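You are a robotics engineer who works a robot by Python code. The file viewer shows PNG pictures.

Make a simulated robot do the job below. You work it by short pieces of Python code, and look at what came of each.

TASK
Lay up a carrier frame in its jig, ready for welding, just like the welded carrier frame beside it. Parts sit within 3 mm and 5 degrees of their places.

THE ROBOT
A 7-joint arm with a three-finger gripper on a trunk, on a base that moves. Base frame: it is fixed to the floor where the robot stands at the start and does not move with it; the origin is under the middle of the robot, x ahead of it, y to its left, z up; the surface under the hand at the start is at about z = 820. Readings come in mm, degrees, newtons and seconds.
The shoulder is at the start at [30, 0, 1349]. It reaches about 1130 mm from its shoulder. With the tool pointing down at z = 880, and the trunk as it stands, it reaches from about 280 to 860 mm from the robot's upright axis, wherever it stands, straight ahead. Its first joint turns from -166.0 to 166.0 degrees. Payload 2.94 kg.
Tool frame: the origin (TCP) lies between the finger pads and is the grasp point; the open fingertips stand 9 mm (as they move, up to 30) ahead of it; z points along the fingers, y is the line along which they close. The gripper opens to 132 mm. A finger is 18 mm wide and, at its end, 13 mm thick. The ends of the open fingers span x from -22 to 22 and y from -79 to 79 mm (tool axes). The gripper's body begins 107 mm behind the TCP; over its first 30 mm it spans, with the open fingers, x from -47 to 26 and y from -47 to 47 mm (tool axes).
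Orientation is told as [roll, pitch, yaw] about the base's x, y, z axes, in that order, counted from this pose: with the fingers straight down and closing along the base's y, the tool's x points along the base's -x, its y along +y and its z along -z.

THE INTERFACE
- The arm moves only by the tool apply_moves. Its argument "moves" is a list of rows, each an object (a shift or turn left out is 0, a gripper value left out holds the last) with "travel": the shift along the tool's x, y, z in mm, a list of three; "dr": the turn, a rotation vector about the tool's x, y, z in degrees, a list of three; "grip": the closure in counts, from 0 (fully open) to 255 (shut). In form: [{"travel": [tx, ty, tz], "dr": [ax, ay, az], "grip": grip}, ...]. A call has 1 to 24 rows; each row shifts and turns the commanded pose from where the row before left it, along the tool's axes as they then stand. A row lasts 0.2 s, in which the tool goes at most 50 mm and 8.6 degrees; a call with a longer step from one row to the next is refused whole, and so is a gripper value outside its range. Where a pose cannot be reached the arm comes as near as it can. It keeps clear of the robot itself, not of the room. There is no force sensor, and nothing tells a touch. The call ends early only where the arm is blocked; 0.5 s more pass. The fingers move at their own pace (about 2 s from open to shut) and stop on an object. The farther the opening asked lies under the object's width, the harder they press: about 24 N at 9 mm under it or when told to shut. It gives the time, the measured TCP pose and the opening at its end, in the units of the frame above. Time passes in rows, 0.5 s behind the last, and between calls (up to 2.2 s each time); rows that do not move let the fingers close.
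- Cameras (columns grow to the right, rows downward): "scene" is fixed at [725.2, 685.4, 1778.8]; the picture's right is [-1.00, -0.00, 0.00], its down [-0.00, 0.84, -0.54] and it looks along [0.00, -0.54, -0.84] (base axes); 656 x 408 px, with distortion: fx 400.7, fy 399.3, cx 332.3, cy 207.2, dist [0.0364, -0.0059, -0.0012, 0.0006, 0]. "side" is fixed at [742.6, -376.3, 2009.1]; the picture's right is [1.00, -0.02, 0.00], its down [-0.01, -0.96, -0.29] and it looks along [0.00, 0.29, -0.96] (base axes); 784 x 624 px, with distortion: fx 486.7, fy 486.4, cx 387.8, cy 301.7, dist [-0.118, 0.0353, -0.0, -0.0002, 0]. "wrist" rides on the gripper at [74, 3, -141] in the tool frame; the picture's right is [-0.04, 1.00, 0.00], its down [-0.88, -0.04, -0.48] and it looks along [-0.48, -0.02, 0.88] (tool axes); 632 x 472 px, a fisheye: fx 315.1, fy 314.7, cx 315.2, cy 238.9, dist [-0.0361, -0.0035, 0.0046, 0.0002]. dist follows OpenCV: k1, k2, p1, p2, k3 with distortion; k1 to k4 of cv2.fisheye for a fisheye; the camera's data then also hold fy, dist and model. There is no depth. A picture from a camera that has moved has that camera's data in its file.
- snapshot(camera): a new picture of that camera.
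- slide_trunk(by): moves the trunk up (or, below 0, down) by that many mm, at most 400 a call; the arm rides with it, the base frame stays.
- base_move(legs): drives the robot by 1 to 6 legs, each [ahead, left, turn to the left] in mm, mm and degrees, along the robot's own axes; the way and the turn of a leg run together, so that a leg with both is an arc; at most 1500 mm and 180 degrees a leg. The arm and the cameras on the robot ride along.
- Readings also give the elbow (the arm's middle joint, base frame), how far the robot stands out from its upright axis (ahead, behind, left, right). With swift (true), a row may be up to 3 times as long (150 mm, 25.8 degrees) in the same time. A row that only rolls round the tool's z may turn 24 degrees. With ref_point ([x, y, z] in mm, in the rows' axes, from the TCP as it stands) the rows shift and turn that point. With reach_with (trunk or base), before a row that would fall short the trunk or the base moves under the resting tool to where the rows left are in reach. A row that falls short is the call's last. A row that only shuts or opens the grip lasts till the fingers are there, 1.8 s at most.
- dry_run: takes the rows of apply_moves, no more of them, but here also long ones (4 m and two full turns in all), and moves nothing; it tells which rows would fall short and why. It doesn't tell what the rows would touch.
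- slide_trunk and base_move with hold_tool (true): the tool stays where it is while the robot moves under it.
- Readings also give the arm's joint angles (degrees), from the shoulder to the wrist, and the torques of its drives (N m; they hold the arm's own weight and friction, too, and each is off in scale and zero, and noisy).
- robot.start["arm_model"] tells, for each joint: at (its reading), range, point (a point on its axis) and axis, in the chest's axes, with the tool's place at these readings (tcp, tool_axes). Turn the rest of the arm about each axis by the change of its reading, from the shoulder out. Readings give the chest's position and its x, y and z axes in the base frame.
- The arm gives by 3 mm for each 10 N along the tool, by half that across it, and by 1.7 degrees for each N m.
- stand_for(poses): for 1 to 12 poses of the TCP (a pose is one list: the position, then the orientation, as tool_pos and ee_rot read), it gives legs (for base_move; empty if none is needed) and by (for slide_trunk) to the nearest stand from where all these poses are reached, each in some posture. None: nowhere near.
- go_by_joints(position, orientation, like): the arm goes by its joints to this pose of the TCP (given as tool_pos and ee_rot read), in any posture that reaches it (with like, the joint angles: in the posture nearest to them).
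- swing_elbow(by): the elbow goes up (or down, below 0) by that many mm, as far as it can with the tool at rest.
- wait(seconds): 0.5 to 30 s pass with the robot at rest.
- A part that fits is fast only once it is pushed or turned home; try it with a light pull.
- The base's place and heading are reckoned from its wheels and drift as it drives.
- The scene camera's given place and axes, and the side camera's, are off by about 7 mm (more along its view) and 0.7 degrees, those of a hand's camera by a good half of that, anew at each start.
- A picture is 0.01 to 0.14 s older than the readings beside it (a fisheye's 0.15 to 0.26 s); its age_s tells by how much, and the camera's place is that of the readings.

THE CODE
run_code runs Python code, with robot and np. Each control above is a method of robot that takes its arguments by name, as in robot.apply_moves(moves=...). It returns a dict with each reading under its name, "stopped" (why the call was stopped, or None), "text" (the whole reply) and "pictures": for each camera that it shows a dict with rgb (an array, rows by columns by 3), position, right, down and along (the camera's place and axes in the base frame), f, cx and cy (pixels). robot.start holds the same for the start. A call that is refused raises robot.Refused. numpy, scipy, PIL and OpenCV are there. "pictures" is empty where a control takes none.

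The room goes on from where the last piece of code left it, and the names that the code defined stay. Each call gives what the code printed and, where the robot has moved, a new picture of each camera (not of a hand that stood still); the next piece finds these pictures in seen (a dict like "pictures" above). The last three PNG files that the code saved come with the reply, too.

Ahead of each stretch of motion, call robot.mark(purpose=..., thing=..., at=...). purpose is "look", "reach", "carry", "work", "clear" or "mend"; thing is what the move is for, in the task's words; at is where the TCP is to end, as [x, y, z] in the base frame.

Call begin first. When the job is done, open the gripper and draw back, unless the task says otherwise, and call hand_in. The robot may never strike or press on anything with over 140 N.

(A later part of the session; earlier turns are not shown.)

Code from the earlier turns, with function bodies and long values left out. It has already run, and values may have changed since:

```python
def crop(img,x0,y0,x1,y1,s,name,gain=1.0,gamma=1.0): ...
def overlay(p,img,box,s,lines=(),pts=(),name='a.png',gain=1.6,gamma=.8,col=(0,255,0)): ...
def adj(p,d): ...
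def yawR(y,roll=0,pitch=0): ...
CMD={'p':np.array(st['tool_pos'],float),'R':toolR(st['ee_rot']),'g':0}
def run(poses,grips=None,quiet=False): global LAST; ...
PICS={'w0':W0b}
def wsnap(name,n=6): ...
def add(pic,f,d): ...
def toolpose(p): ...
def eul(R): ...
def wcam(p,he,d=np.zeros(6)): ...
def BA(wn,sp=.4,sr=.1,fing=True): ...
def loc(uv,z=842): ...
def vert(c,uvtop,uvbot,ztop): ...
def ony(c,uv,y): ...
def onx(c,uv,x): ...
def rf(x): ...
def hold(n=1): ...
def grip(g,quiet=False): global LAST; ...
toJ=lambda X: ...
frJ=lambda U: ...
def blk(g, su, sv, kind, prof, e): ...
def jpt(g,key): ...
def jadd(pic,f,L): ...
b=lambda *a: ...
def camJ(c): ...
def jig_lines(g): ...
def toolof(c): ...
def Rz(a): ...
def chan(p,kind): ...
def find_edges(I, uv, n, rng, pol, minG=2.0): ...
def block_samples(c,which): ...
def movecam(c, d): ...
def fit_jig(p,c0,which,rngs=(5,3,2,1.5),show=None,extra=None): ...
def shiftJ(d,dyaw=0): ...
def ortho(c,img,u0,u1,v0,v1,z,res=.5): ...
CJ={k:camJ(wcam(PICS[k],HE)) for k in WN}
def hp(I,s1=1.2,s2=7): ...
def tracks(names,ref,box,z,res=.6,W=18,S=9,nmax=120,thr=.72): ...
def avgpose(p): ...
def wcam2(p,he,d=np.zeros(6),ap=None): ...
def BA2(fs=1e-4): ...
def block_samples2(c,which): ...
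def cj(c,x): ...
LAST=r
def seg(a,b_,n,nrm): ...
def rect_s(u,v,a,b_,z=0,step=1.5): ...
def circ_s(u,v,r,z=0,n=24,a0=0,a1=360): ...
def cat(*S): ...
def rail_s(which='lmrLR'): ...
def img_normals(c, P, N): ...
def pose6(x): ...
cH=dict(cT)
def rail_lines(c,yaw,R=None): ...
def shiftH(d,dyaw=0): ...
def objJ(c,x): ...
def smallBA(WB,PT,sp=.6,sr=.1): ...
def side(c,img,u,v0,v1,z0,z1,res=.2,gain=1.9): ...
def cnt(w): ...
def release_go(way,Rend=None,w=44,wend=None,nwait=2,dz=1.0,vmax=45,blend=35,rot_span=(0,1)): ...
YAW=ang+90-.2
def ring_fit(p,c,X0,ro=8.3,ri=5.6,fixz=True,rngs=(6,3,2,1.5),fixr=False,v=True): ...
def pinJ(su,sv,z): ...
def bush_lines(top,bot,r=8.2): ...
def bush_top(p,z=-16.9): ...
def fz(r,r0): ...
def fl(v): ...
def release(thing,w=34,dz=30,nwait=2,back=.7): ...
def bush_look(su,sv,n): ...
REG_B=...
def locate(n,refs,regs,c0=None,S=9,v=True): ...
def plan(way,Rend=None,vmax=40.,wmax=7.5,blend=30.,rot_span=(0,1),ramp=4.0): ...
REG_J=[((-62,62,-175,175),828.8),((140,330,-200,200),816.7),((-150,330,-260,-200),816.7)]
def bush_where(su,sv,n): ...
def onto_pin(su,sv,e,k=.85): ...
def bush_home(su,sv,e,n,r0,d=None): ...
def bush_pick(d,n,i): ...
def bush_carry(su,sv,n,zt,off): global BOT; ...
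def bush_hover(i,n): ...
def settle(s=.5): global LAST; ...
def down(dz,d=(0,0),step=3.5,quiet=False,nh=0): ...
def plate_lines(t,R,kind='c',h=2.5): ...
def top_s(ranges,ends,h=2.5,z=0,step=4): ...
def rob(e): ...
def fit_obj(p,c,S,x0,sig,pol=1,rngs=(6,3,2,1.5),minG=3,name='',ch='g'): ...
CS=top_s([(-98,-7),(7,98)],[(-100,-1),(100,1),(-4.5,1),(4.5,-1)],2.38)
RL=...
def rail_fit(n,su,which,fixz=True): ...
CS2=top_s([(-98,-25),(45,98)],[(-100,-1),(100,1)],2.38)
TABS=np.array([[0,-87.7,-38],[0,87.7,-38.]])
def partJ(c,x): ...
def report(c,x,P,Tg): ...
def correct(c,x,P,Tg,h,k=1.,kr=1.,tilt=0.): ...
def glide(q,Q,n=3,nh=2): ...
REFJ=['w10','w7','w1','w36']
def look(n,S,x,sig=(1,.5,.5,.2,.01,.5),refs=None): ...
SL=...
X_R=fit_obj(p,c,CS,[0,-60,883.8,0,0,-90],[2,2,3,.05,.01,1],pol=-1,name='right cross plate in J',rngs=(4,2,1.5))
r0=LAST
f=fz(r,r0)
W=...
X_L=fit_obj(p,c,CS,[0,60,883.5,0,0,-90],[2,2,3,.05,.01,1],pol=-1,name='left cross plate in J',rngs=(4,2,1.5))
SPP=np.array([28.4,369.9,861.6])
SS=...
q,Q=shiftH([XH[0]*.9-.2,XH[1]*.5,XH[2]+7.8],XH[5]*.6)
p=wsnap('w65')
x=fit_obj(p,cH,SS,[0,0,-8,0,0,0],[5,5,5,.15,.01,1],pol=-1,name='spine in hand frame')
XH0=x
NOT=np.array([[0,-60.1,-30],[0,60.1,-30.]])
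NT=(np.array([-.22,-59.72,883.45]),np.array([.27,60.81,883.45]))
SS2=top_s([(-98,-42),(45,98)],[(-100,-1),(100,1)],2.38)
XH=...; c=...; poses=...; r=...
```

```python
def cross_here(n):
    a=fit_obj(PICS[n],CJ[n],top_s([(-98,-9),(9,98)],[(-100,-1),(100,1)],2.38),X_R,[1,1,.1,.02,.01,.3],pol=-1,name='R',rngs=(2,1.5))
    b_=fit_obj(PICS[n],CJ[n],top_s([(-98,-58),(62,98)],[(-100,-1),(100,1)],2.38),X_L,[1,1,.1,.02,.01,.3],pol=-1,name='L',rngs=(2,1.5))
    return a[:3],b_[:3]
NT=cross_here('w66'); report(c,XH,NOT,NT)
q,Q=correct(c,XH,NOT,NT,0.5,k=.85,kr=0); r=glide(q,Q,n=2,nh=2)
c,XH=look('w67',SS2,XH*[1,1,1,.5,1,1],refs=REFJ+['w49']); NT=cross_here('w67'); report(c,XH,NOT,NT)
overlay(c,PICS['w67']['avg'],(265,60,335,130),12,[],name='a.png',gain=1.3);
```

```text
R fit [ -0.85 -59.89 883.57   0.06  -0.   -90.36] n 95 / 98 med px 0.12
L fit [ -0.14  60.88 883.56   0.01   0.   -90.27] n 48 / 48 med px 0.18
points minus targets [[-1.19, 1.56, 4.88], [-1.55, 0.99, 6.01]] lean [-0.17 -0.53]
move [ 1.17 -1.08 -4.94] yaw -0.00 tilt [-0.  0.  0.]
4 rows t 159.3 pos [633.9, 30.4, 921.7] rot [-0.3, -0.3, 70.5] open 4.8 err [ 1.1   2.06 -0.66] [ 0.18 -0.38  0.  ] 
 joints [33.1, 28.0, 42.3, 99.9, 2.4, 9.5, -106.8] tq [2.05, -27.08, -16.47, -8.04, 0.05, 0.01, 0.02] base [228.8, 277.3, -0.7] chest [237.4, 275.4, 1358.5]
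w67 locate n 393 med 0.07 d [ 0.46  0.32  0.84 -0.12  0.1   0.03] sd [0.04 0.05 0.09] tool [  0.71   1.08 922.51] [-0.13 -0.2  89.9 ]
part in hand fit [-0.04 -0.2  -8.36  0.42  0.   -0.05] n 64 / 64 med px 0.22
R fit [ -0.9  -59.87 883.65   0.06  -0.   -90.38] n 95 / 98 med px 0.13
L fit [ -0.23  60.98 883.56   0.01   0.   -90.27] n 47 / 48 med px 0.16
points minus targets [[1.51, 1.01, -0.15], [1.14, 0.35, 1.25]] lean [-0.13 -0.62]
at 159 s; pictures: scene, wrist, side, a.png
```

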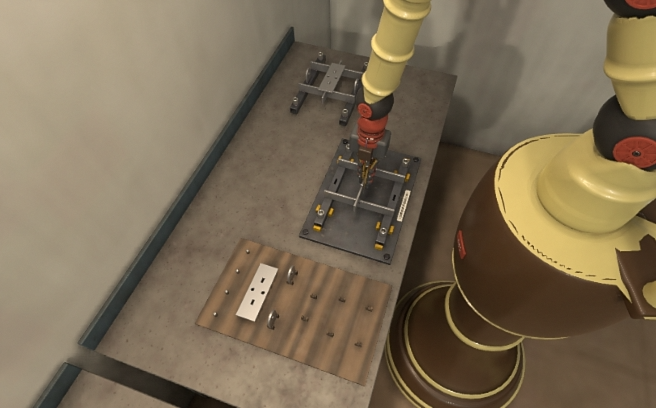

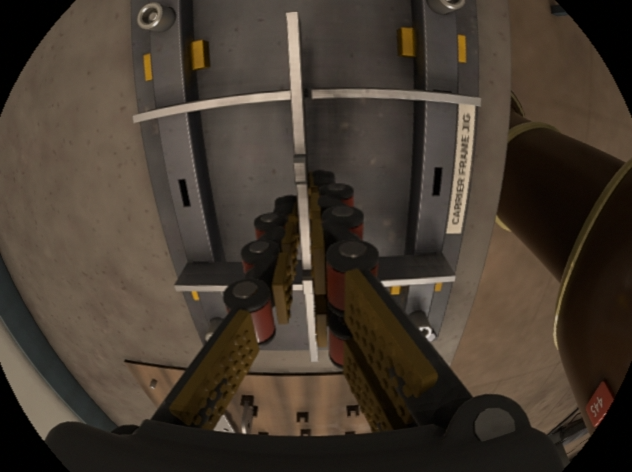

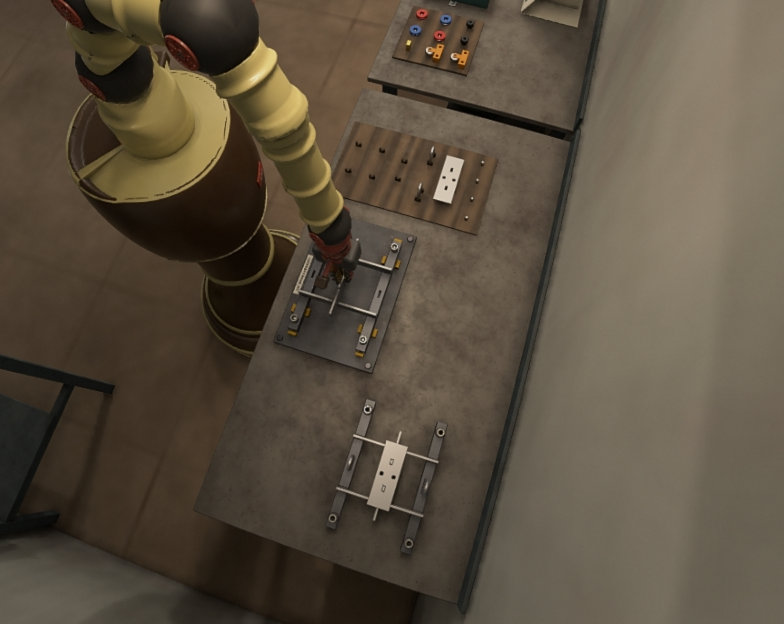

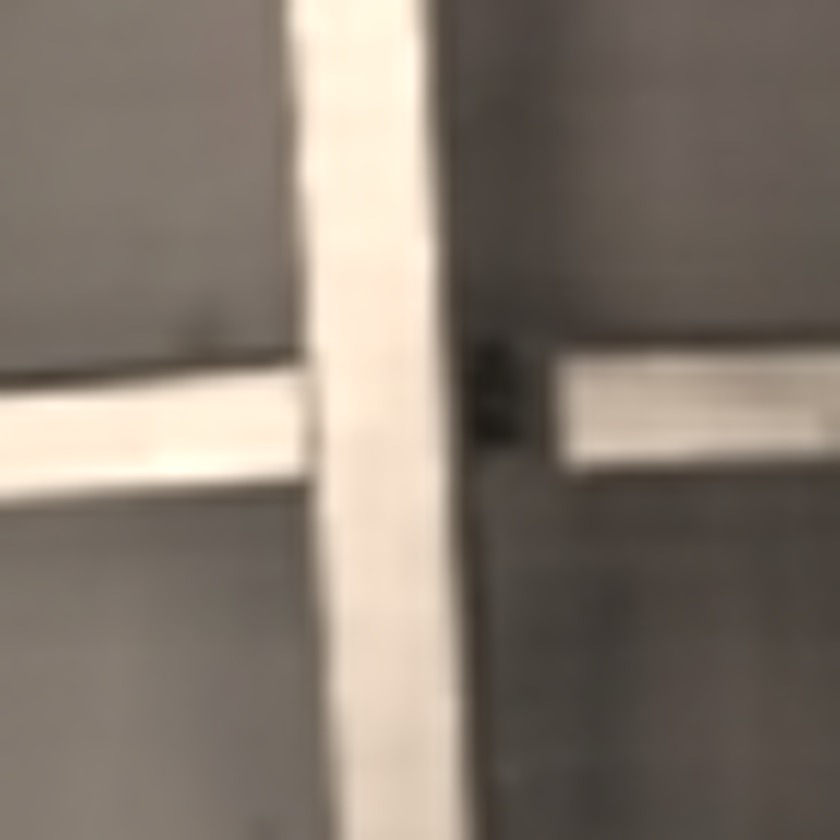

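```python
r0=LAST; q,Q=shiftJ([-1.2,-.7,0])
r=run([(q+[0,0,-z],Q) for z in (.3,2,4.5,7.5,9,9)]); f=fz(r,r0); print('fz',f)
c,XH=look('w68',SS2,XH*[1,1,1,.5,1,1],refs=REFJ+['w49']); NT=cross_here('w68'); W,_=report(c,XH,NOT,NT)
if f<4 and (W[:,2]-883.5).max()<-5:
    dd=(np.mean(NT,0)-W.mean(0))[:2]*.5
    r=down(W[:,2].mean()-853.5-1.5,dd,step=4,nh=1); print('fz',fz(r,r0))
    c,XH=look('w69',SS2,XH*[1,1,1,.5,1,1],refs=REFJ+['w49']); NT=cross_here('w69'); W,_=report(c,XH,NOT,NT)
```

```text
6 rows t 160.6 pos [632.0, 31.2, 913.7] rot [-0.3, -0.3, 70.5] open 4.8 err [0.57 3.12 0.34] [ 0.18 -0.38  0.  ] 
 joints [33.2, 29.1, 42.7, 99.1, 2.5, 8.8, -107.0] tq [2.07, -27.35, -16.57, -7.92, 0.12, 0.03, -0.03] base [228.8, 277.3, -0.7] chest [237.5, 275.4, 1358.5]
fz -0.6150826502247564
w68 locate n 373 med 0.07 d [ 0.38 -0.62  0.62 -0.07  0.06  0.04] sd [0.04 0.05 0.09] tool [ -0.65   0.16 913.89] [-0.17 -0.2  89.89]
part in hand fit [-0.05 -0.23 -8.42  0.46  0.   -0.05] n 64 / 64 med px 0.21
R fit [ -0.87 -59.92 883.65   0.06  -0.   -90.38] n 96 / 98 med px 0.14
L fit [ -0.32  60.92 883.57   0.01   0.   -90.25] n 48 / 48 med px 0.14
points minus targets [[0.11, 0.13, -8.88], [-0.1, -0.52, -7.4]] lean [-0.17 -0.66]
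7 rows t 162.1 pos [631.7, 31.5, 893.8] rot [-0.3, -0.2, 70.5] open 4.8 err [0.24 3.33 0.91] [ 0.09 -0.35  0.  ] 
 joints [33.1, 31.4, 43.5, 97.4, 2.7, 7.2, -107.2] tq [1.68, -27.65, -16.53, -7.53, 0.23, 0.07, -0.04] base [228.8, 277.3, -0.7] chest [237.6, 275.2, 1358.5]
fz -1.3002946874356829
w69 locate n 330 med 0.07 d [ 0.33 -0.35  2.04  0.04  0.03  0.05] sd [0.05 0.06 0.09] tool [ -1.21  -0.07 895.18] [-0.27 -0.2  89.9 ]
part in hand fit [-0.04 -0.23 -8.37  0.5   0.   -0.06] n 64 / 64 med px 0.19
R fit [ -0.94 -59.98 883.62   0.06  -0.   -90.37] n 95 / 98 med px 0.12
L fit [ -0.39  60.73 883.61   0.02   0.   -90.19] n 48 / 48 med px 0.14
points minus targets [[-0.28, -0.03, -27.54], [-0.52, -0.54, -26.08]] lean [-0.27 -0.69]
at 162 s; pictures: scene, wrist, side
```

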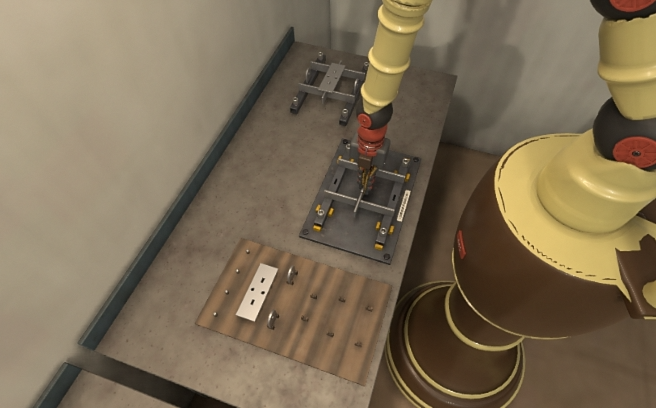

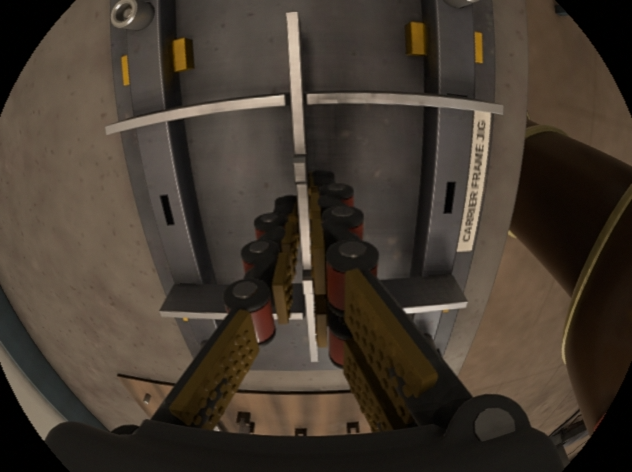

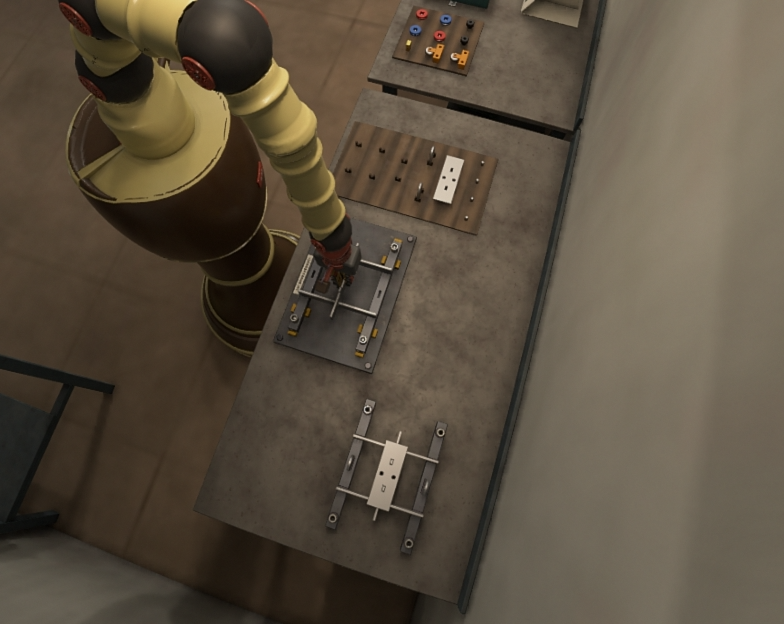

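```python
r1=LAST; r=down(3.6,(0.2,0),step=2,nh=1); print('fz',fz(r,r1))
c,XH=look('w70',SS2,XH*[1,1,1,.5,1,1],refs=REFJ+['w49']); NT=cross_here('w70'); W,_=report(c,XH,NOT,NT)
```

```text
3 rows t 162.8 pos [631.7, 31.4, 891.8] rot [-0.3, -0.2, 70.5] open 4.8 err [0.05 3.3  2.51] [ 0.09 -0.35  0.  ] 
 joints [33.2, 31.8, 43.5, 97.1, 2.7, 7.2, -107.2] tq [2.93, -24.61, -14.95, -7.89, 0.08, -0.01, -0.1] base [228.8, 277.3, -0.7] chest [235.1, 276.6, 1358.7]
fz 6.889090856638963
w70 locate n 326 med 0.07 d [ 0.91  0.85  0.2  -0.08  0.05  0.04] sd [0.05 0.06 0.1 ] tool [ -1.11   0.95 891.68] [-0.19 -0.12 89.9 ]
part in hand fit [-0.07 -0.26 -8.41  0.5   0.   -0.06] n 64 / 64 med px 0.21
R fit [ -1.06 -59.47 883.69   0.06  -0.   -90.2 ] n 96 / 98 med px 0.12
L fit [ -0.48  60.79 883.63   0.02   0.   -90.19] n 47 / 48 med px 0.17
points minus targets [[-0.16, 0.42, -31.07], [-0.42, 0.35, -29.7]] lean [-0.19 -0.62]
at 163 s; pictures: scene, wrist, side
```

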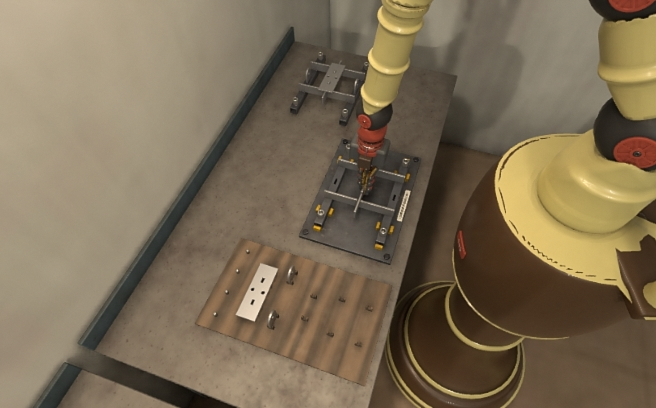

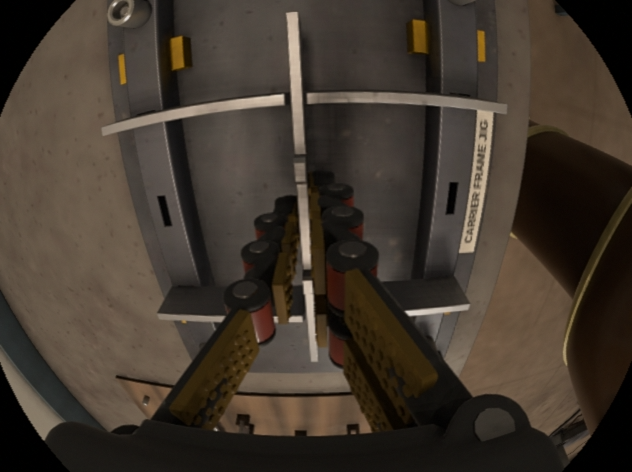

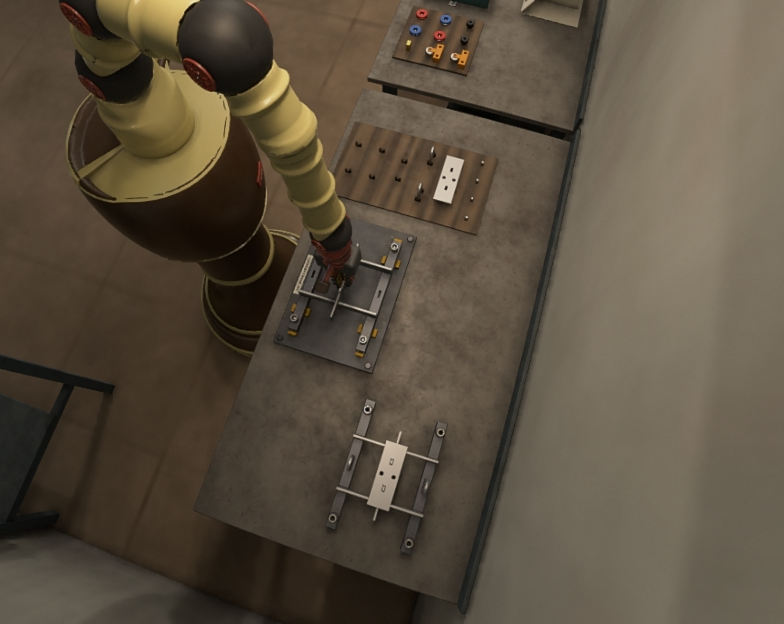

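```python
release('spine plate',w=24,dz=44,back=.7,nwait=2)
p=wsnap('w71',8); c=locate('w71',REFJ+['w49'],REG_J)
X_S=fit_obj(p,c,top_s([(-98,-65),(-55,-40),(-18,18),(42,55),(68,98)],[(-100,-1),(100,1)],2.38),[-.7,.6,883.5,0,0,0],[2,2,3,.05,.01,1],pol=-1,name='spine in J',rngs=(4,2,1.5))
overlay(c,p['avg'],(220,0,400,380),3,plate_lines(*pose6(X_S),'s'),name='a.png',gain=1.5);
TP=np.array([163.05,375.3,841.1])
if abs(X_S[2]-883.5)<1.2:
    tg=frJ(TP+[0,0,55]-[-1.,2.,1.])
    robot.mark(purpose='reach',thing='top plate',at=fl(frJ(TP+[0,0,19])))
    poses=plan([np.r_[frJ([15,40,0])[:2],946],tg+[-4,-8,45],tg],yawR(YAW+.1),vmax=38,blend=30,ramp=5); r=run(poses+[poses[-1]]*3,cnt(68))
    p=wsnap('w72'); crop(p['avg'],200,30,420,330,4,'b.png',1.2,.9)
```

```text
5 rows t 164.9 pos [632.9, 29.5, 933.8] rot [-0.3, -0.2, 70.5] open 24.0 err [ 1.25  1.4  -0.19] [ 0.09 -0.35  0.  ] 
 joints [33.3, 26.5, 42.0, 100.6, 1.8, 10.5, -106.4] tq [2.13, -25.78, -16.24, -8.03, 0.08, 0.21, -0.02] base [228.8, 277.3, -0.7] chest [237.0, 276.5, 1358.5]
w71 locate n 398 med 0.07 d [-0.77  0.09  0.39 -0.11  0.01  0.02] sd [0.04 0.06 0.09] tool [ -0.75  -0.71 933.96] [-0.22 -0.11 89.89]
spine in J fit [ -1.02   0.79 883.9    0.01   0.    -0.19] n 70 / 70 med px 0.16
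19 rows t 169.4 pos [911.6, 331.2, 900.0] rot [-0.4, -0.2, 70.4] open 67.7 err [0.47 2.79 4.9 ] [ 0.05 -0.44 -0.15] 
 joints [-5.4, 48.7, 29.5, 70.8, 0.2, 30.3, -66.0] tq [2.08, -35.15, -20.59, -12.58, 0.13, 0.15, 0.01] base [228.8, 277.3, -0.7] chest [240.2, 280.9, 1350.2]
at 169 s; pictures: scene, wrist, side, a.png, b.png
```

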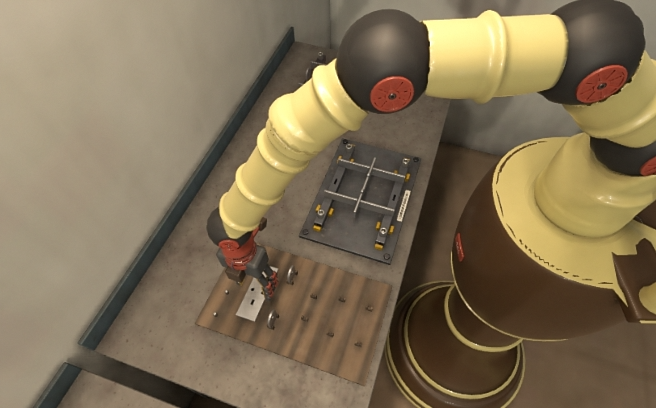

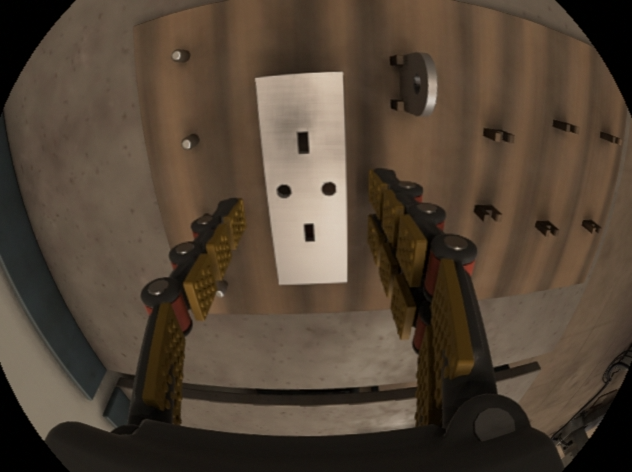

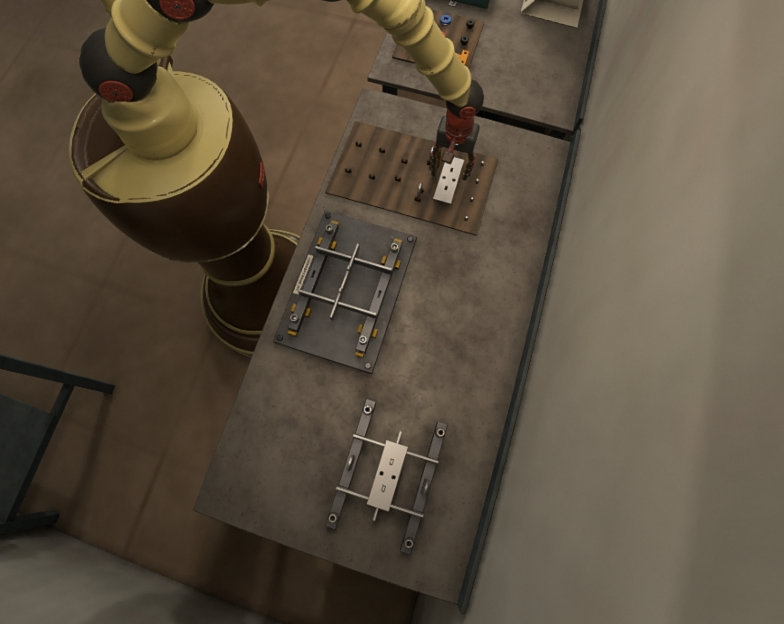

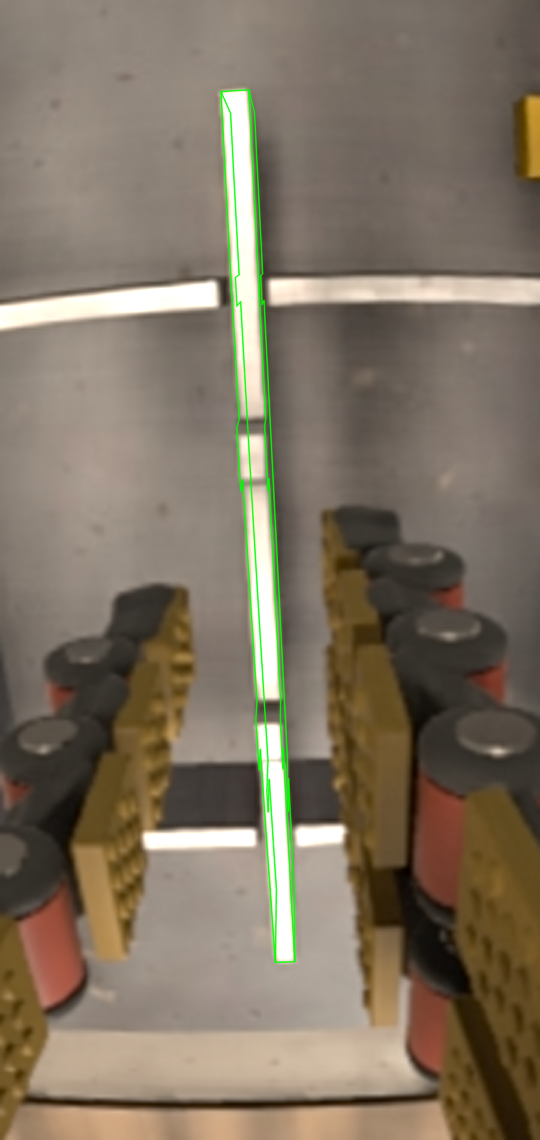

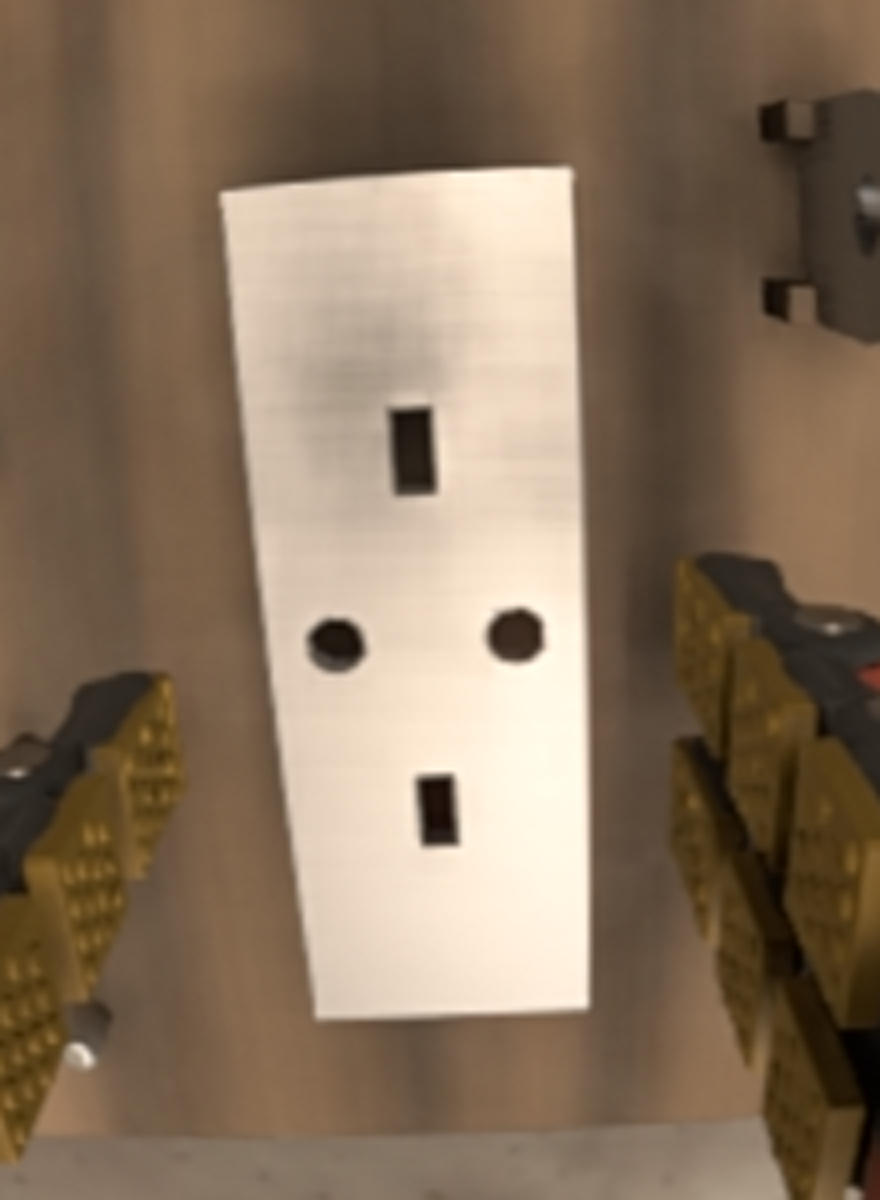

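```python
def neg(S): return S[0],-S[1]
def tp_s(a=24.95,b=72.,sa=3.15,sb=6.6,hr=4.4,sides=((-70,70),),slots=True,holes=True):
    S=[seg([-a+2,s_*b,0],[a-2,s_*b,0],14,[0.,s_,0]) for s_ in(1,-1)]
    for v0,v1 in sides: S+=[seg([s_*a,v0,0],[s_*a,v1,0],int((v1-v0)/5),[s_,0.,0]) for s_ in(1,-1)]
    if slots: S+=[neg(rect_s(0,s_*30.05,sa,sb)) for s_ in(1,-1)]
    if holes: S+=[neg(circ_s(s_*14.05,0,hr,n=16)) for s_ in(1,-1)]
    return cat(*S)
def tp_lines(t,R,z=0):
    def rect(u,v,a,b): return [(u-a,v-b,z),(u+a,v-b,z),(u+a,v+b,z),(u-a,v+b,z),(u-a,v-b,z)]
    return [np.array(l,float)@R.T+t for l in [rect(0,0,25,72),rect(0,30.05,3.15,6.6),rect(0,-30.05,3.15,6.6)]]
p=PICS['w72']; XH=fit_obj(p,cH,tp_s(),[0,-1,-58,0,0,0],[5,5,5,.2,.2,1],pol=-1,name='top plate')
overlay(cH,p['avg'],(240,50,380,300),4,tp_lines(*pose6(XH)),name='a.png',gain=1.1);
c=locate('w72',['w12','w34','w27'],REG_B); print(partJ(c,XH)[0])
```

```text
top plate fit [  0.23  -1.08 -57.69   0.16   0.     0.52] n 152 / 152 med px 0.14
w72 locate n 246 med 0.08 d [-0.78  0.73 -0.48  0.03 -0.02  0.03] sd [0.04 0.04 0.04] tool [162.49 376.58 898.28] [-0.39 -0.17 89.77]
[163.11 375.67 840.59]
at 169 s; pictures: a.png
```

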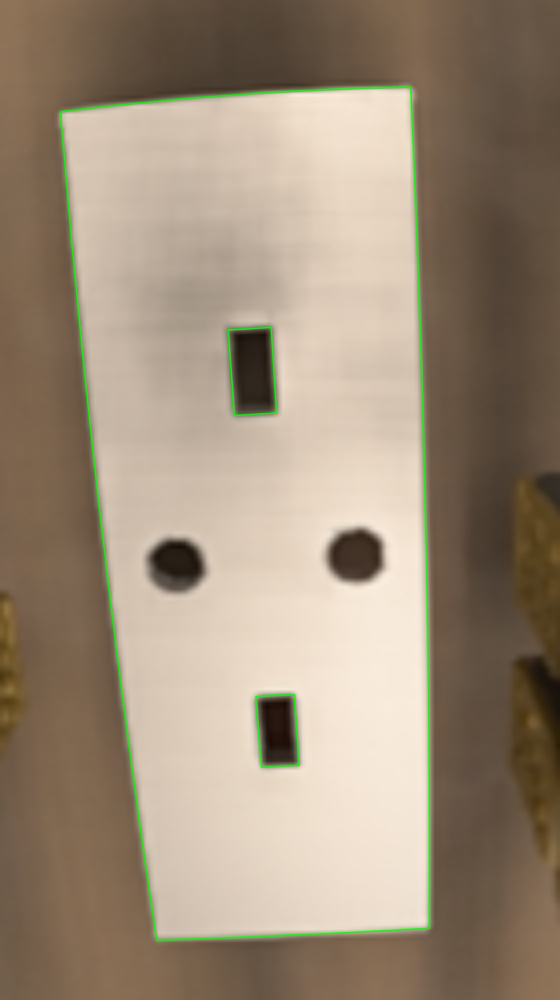

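```python
q,Q=shiftH([XH[0]-.4,XH[1]*.6,XH[2]+17.2],XH[5]*.6); poses=plan([q],Q,vmax=12); r=run(poses+[poses[-1]]*2,cnt(63))
TS=tp_s(sides=((-70,-30),))
p=wsnap('w73'); x=fit_obj(p,cH,TS,[0,0,-17,0,0,0],[5,5,5,.2,.2,1],pol=-1,name='top plate'); XH0=x
HOL=np.array([[0,-30.05,-5],[0,30.05,-5.]])
def tabs_of(X):
    t,R=pose6(X); return [t+R@[0,s_*30.05,8.3] for s_ in(-1,1)]
if abs(x[0])<1.5 and abs(x[1])<2.5 and abs(x[2]+17)<2.5:
    r=grip(cnt(39))
    tg=frJ(np.array([-1,.8-x[1],892.2+5-x[2]+6])-[-.3,2.3,-.3])
    robot.mark(purpose='carry',thing='top plate',at=fl(frJ([-1,.8,906])))
    if 46<r['opening']<53:
        poses=plan([np.r_[CMD['p'][:2],950],np.r_[tg[:2],950],tg],yawR(YAW+.0),vmax=32,blend=30,ramp=5)
        r=run(poses+[poses[-1]]*3)
        c,XH=look('w74',TS,XH0*[0,1,1,1,1,0],sig=(2,1,1,1,1,1),refs=REFJ+['w49']); report(c,XH,HOL,tabs_of(X_S))
        overlay(c,PICS['w74']['avg'],(0,0,632,472),2,plate_lines(*pose6(X_S),'s')[2:]+plate_lines(*pose6(X_R))+plate_lines(*pose6(X_L)),name='a.png',gain=1.2);
```

```text
9 rows t 171.3 pos [912.8, 329.2, 856.1] rot [-0.3, 0.0, 70.4] open 63.5 err [2.05 1.35 1.49] [-0.1  -0.28 -0.46] 
 joints [-5.3, 53.6, 29.7, 67.5, 0.0, 28.7, -65.9] tq [2.03, -36.18, -20.17, -12.14, 0.04, 0.09, 0.06] base [228.8, 277.3, -0.7] chest [240.3, 280.9, 1350.2]
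top plate fit [ -0.59   0.86 -14.3    0.27   0.03   0.47] n 112 / 112 med px 0.15
at 171 s; pictures: scene, wrist, side
```

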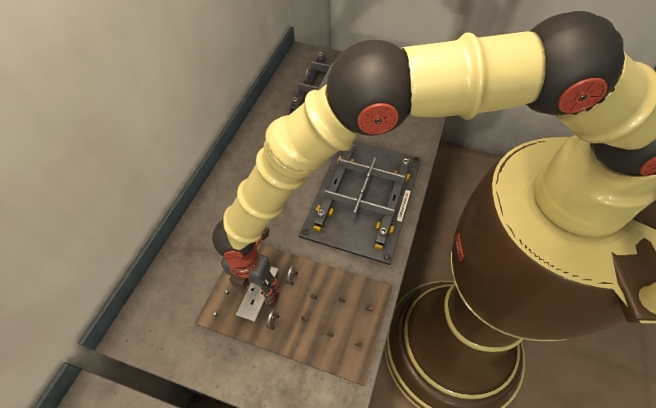

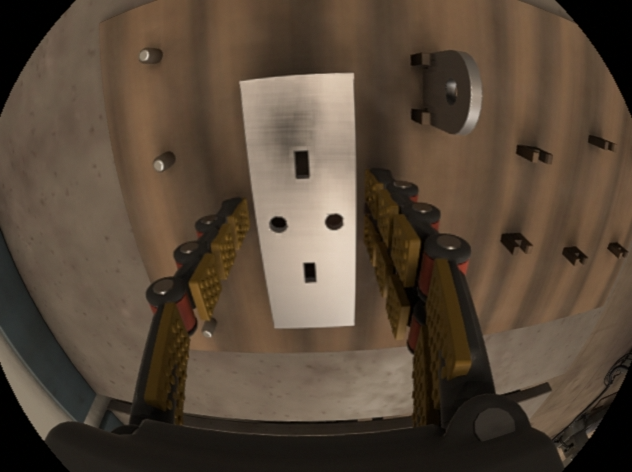

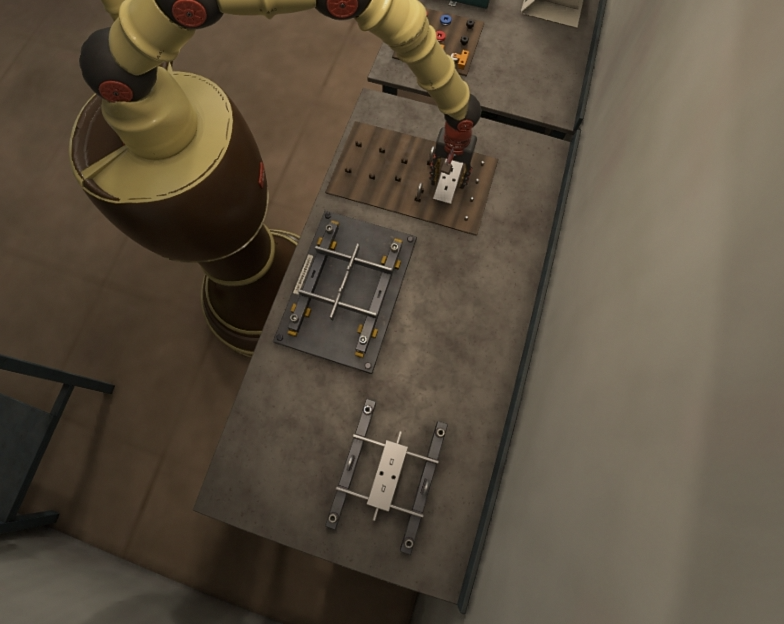

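```python
r=grip(cnt(39))
tg=frJ(np.array([-1,.8-x[1],892.2+5-x[2]+6])-[-.3,2.3,-.3])
robot.mark(purpose='carry',thing='top plate',at=fl(frJ([-1,.8,903])))
if 46<r['opening']<53:
    poses=plan([np.r_[CMD['p'][:2],948],np.r_[tg[:2],948],tg],yawR(YAW+.0),vmax=32,blend=30,ramp=5)
    r=run(poses+[poses[-1]]*3)
    c,XH=look('w74',TS,XH0*[0,1,1,1,1,0],sig=(2,1,1,1,1,1),refs=REFJ+['w49']); report(c,XH,HOL,tabs_of(X_S))
    overlay(c,PICS['w74']['avg'],(0,0,632,472),2,plate_lines(*pose6(X_S),'s')[2:]+plate_lines(*pose6(X_R))+plate_lines(*pose6(X_L)),name='a.png',gain=1.2);
```

```text
grip 180 t 172.5 open 49.4 [911.8, 328.7, 856.0] [-0.1, 0.0, 70.9] None
23 rows t 177.9 pos [631.7, 33.3, 917.8] rot [-0.3, -0.3, 70.6] open 49.4 err [0.49 4.74 0.  ] [ 0.18 -0.38  0.15] 
 joints [32.9, 26.2, 44.5, 99.0, 1.7, 9.7, -105.9] tq [1.77, -26.77, -16.83, -8.22, 0.17, 0.11, -0.02] base [228.8, 277.3, -0.7] chest [238.5, 276.6, 1351.6]
w74 locate n 356 med 0.07 d [ 1.16 -0.48  0.54 -0.12  0.05 -0.02] sd [0.04 0.06 0.09] tool [ -1.31   1.69 917.23] [-0.28 -0.09 89.83]
part in hand fit [ -0.07   1.43 -14.98   0.4    0.04  -0.01] n 111 / 112 med px 0.21
points minus targets [[-0.26, 2.4, 4.79], [-0.27, 2.4, 5.3]] lean [-0.24 -0.49]
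at 178 s; pictures: scene, wrist, side, a.png
```

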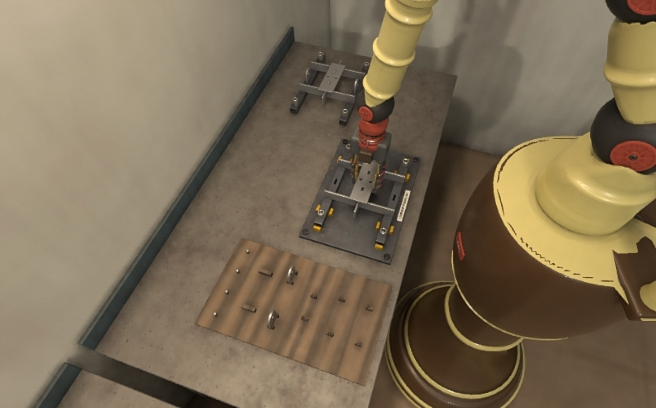

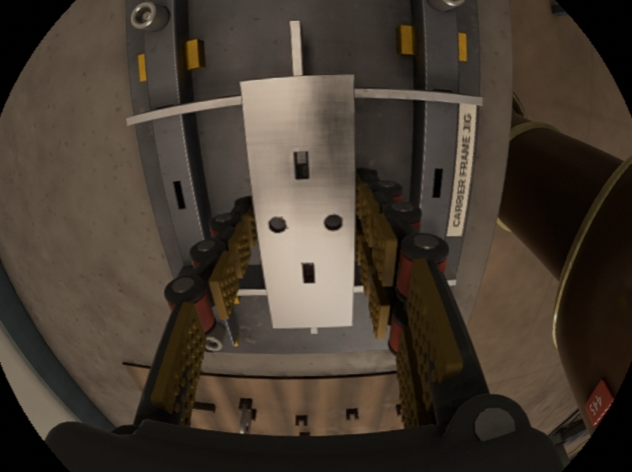

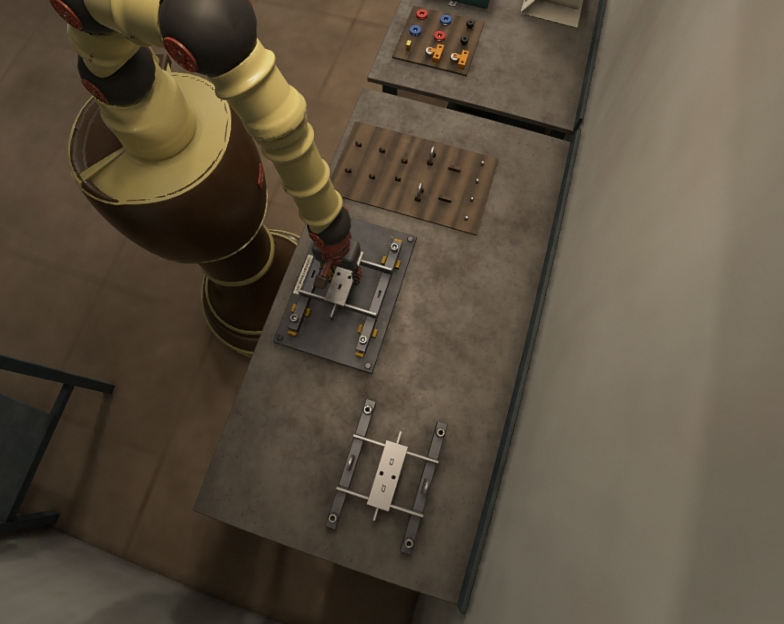

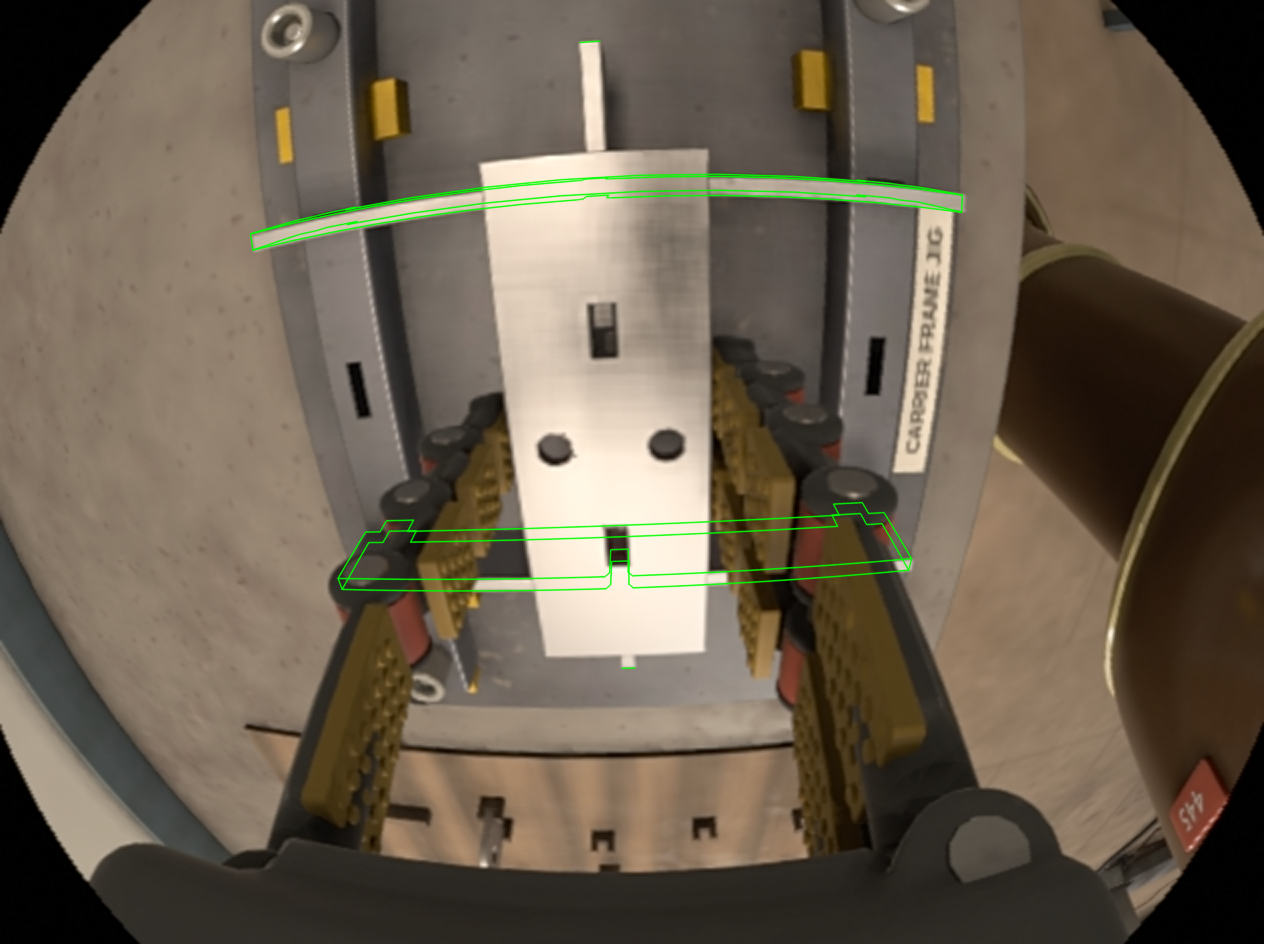

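```python
q,Q=shiftJ([-.5,-2.1,-4.]); r=glide(q,Q,n=2,nh=2)
c,XH=look('w75',TS,XH,sig=(2,1,1,1,1,1),refs=REFJ+['w49'])
def spine_here(n): return fit_obj(PICS[n],CJ[n],top_s([(-98,-78),(92,98)],[(-100,-1),(100,1)],2.38,step=2),X_S,[1,1,.1,.02,.01,.3],pol=-1,name='spine',rngs=(2,1.5))
xs=spine_here('w75'); report(c,XH,HOL,tabs_of(xs))
crop(PICS['w75']['avg'],280,140,325,190,10,'a.png',1.6,.8)
```

```text
4 rows t 178.8 pos [630.1, 29.4, 914.3] rot [-0.3, -0.3, 70.6] open 49.4 err [0.05 2.65 0.5 ] [ 0.18 -0.38  0.15] 
 joints [33.4, 26.6, 44.7, 98.7, 2.0, 9.6, -106.6] tq [1.88, -26.37, -17.18, -8.44, -0.03, 0.19, 0.06] base [228.8, 277.3, -0.7] chest [238.4, 276.6, 1351.6]
w75 locate n 354 med 0.07 d [ 0.49  0.74  0.11 -0.11  0.06  0.02] sd [0.04 0.06 0.09] tool [ -2.39  -0.79 914.1 ] [-0.27 -0.1  89.88]
part in hand fit [ -0.07   1.44 -14.98   0.39   0.02  -0.01] n 111 / 112 med px 0.22
spine fit [ -1.05   0.67 883.77   0.     0.    -0.18] n 36 / 36 med px 0.21
points minus targets [[-1.3, 0.06, 1.8], [-1.35, 0.06, 2.31]] lean [-0.26 -0.49]
at 179 s; pictures: scene, wrist, side, a.png
```

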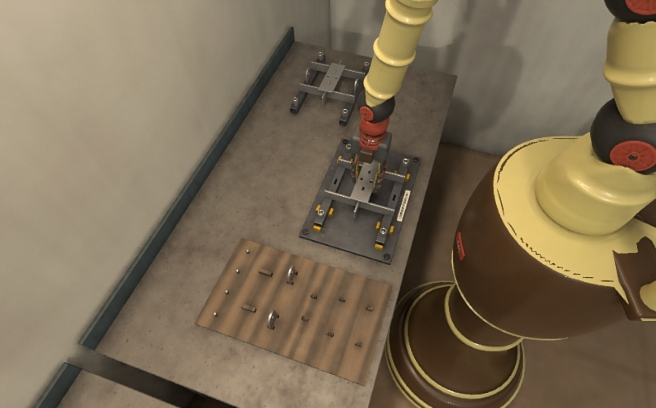

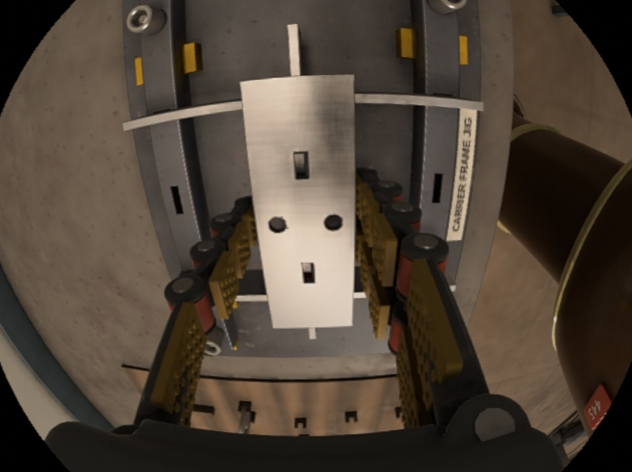

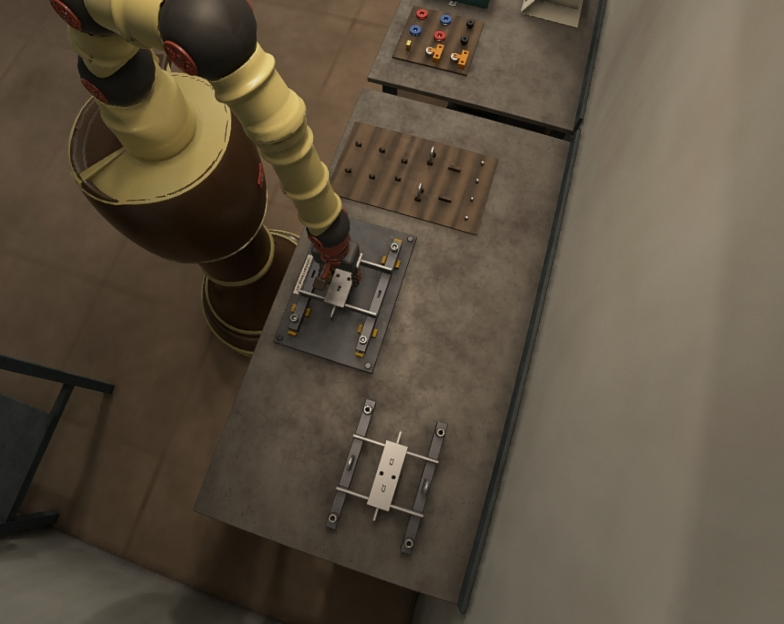

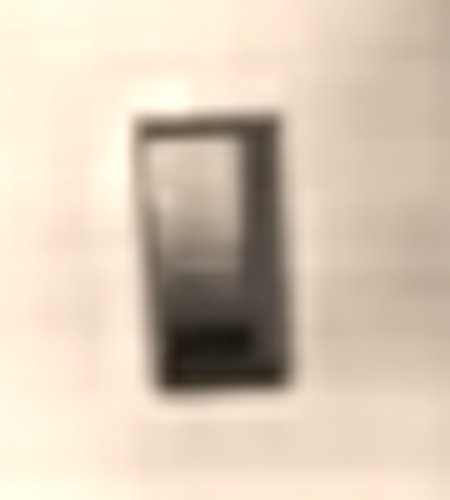

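```python
r0=LAST; q,Q=shiftJ([.8,0,-1.2]); r=glide(q,Q,n=1,nh=2)
c,XH=look('w76',TS,XH,sig=(2,1,1,1,1,1),refs=REFJ+['w49']); xs=spine_here('w76'); W,_=report(c,XH,HOL,tabs_of(xs))
crop(PICS['w76']['avg'],280,140,325,190,10,'a.png',1.6,.8)
E=W-np.array(tabs_of(xs))
if np.abs(E[:,0]).max()<.6 and np.abs(E[:,1]).max()<1.3:
    r=down(E[:,2].mean()+3.5,step=1.6,nh=1); print('fz',fz(r,r0))
    c,XH=look('w77',TS,XH,sig=(2,1,1,1,1,1),refs=REFJ+['w49']); xs=spine_here('w77'); W,_=report(c,XH,HOL,tabs_of(xs))
```

```text
3 rows t 179.5 pos [632.0, 29.3, 912.3] rot [-0.3, -0.3, 70.6] open 49.4 err [ 1.2   2.82 -0.3 ] [ 0.18 -0.38  0.15] 
 joints [33.4, 26.9, 44.6, 98.4, 1.9, 9.6, -106.6] tq [1.99, -26.96, -16.73, -8.22, 0.01, 0.07, 0.07] base [228.8, 277.3, -0.7] chest [238.5, 276.5, 1351.6]
w76 locate n 357 med 0.06 d [-0.5   0.15  0.07 -0.13  0.1   0.  ] sd [0.04 0.06 0.08] tool [ -1.2   -1.43 912.54] [-0.26 -0.1  89.85]
part in hand fit [ -0.07   1.44 -14.96   0.37   0.06   0.  ] n 111 / 112 med px 0.21
spine fit [ -1.09   0.8  883.8    0.     0.    -0.18] n 36 / 36 med px 0.15
points minus targets [[-0.07, -0.73, 0.24], [-0.1, -0.73, 0.73]] lean [-0.21 -0.47]
4 rows t 180.4 pos [630.9, 28.2, 908.6] rot [-0.3, -0.3, 70.6] open 49.4 err [ 0.1   1.72 -0.01] [ 0.18 -0.38  0.15] 
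 joints [33.5, 27.3, 44.7, 98.1, 1.9, 9.4, -106.7] tq [2.52, -26.02, -16.69, -8.54, -0.07, 0.15, 0.04] base [228.8, 277.3, -0.7] chest [238.4, 276.8, 1351.6]
fz 0.7961685009612981
w77 locate n 359 med 0.07 d [ 0.09  0.93  0.99 -0.15  0.   -0.03] sd [0.04 0.06 0.07] tool [ -1.24  -1.83 909.64] [-0.3  -0.07 89.85]
part in hand fit [ -0.08   1.44 -14.94   0.36  -0.02   0.02] n 112 / 112 med px 0.21
spine fit [ -1.14   0.39 883.75   0.     0.    -0.17] n 36 / 36 med px 0.16
points minus targets [[-0.05, -0.73, -2.57], [-0.1, -0.73, -2.12]] lean [-0.32 -0.42]
at 180 s; pictures: scene, wrist, side, a.png
```

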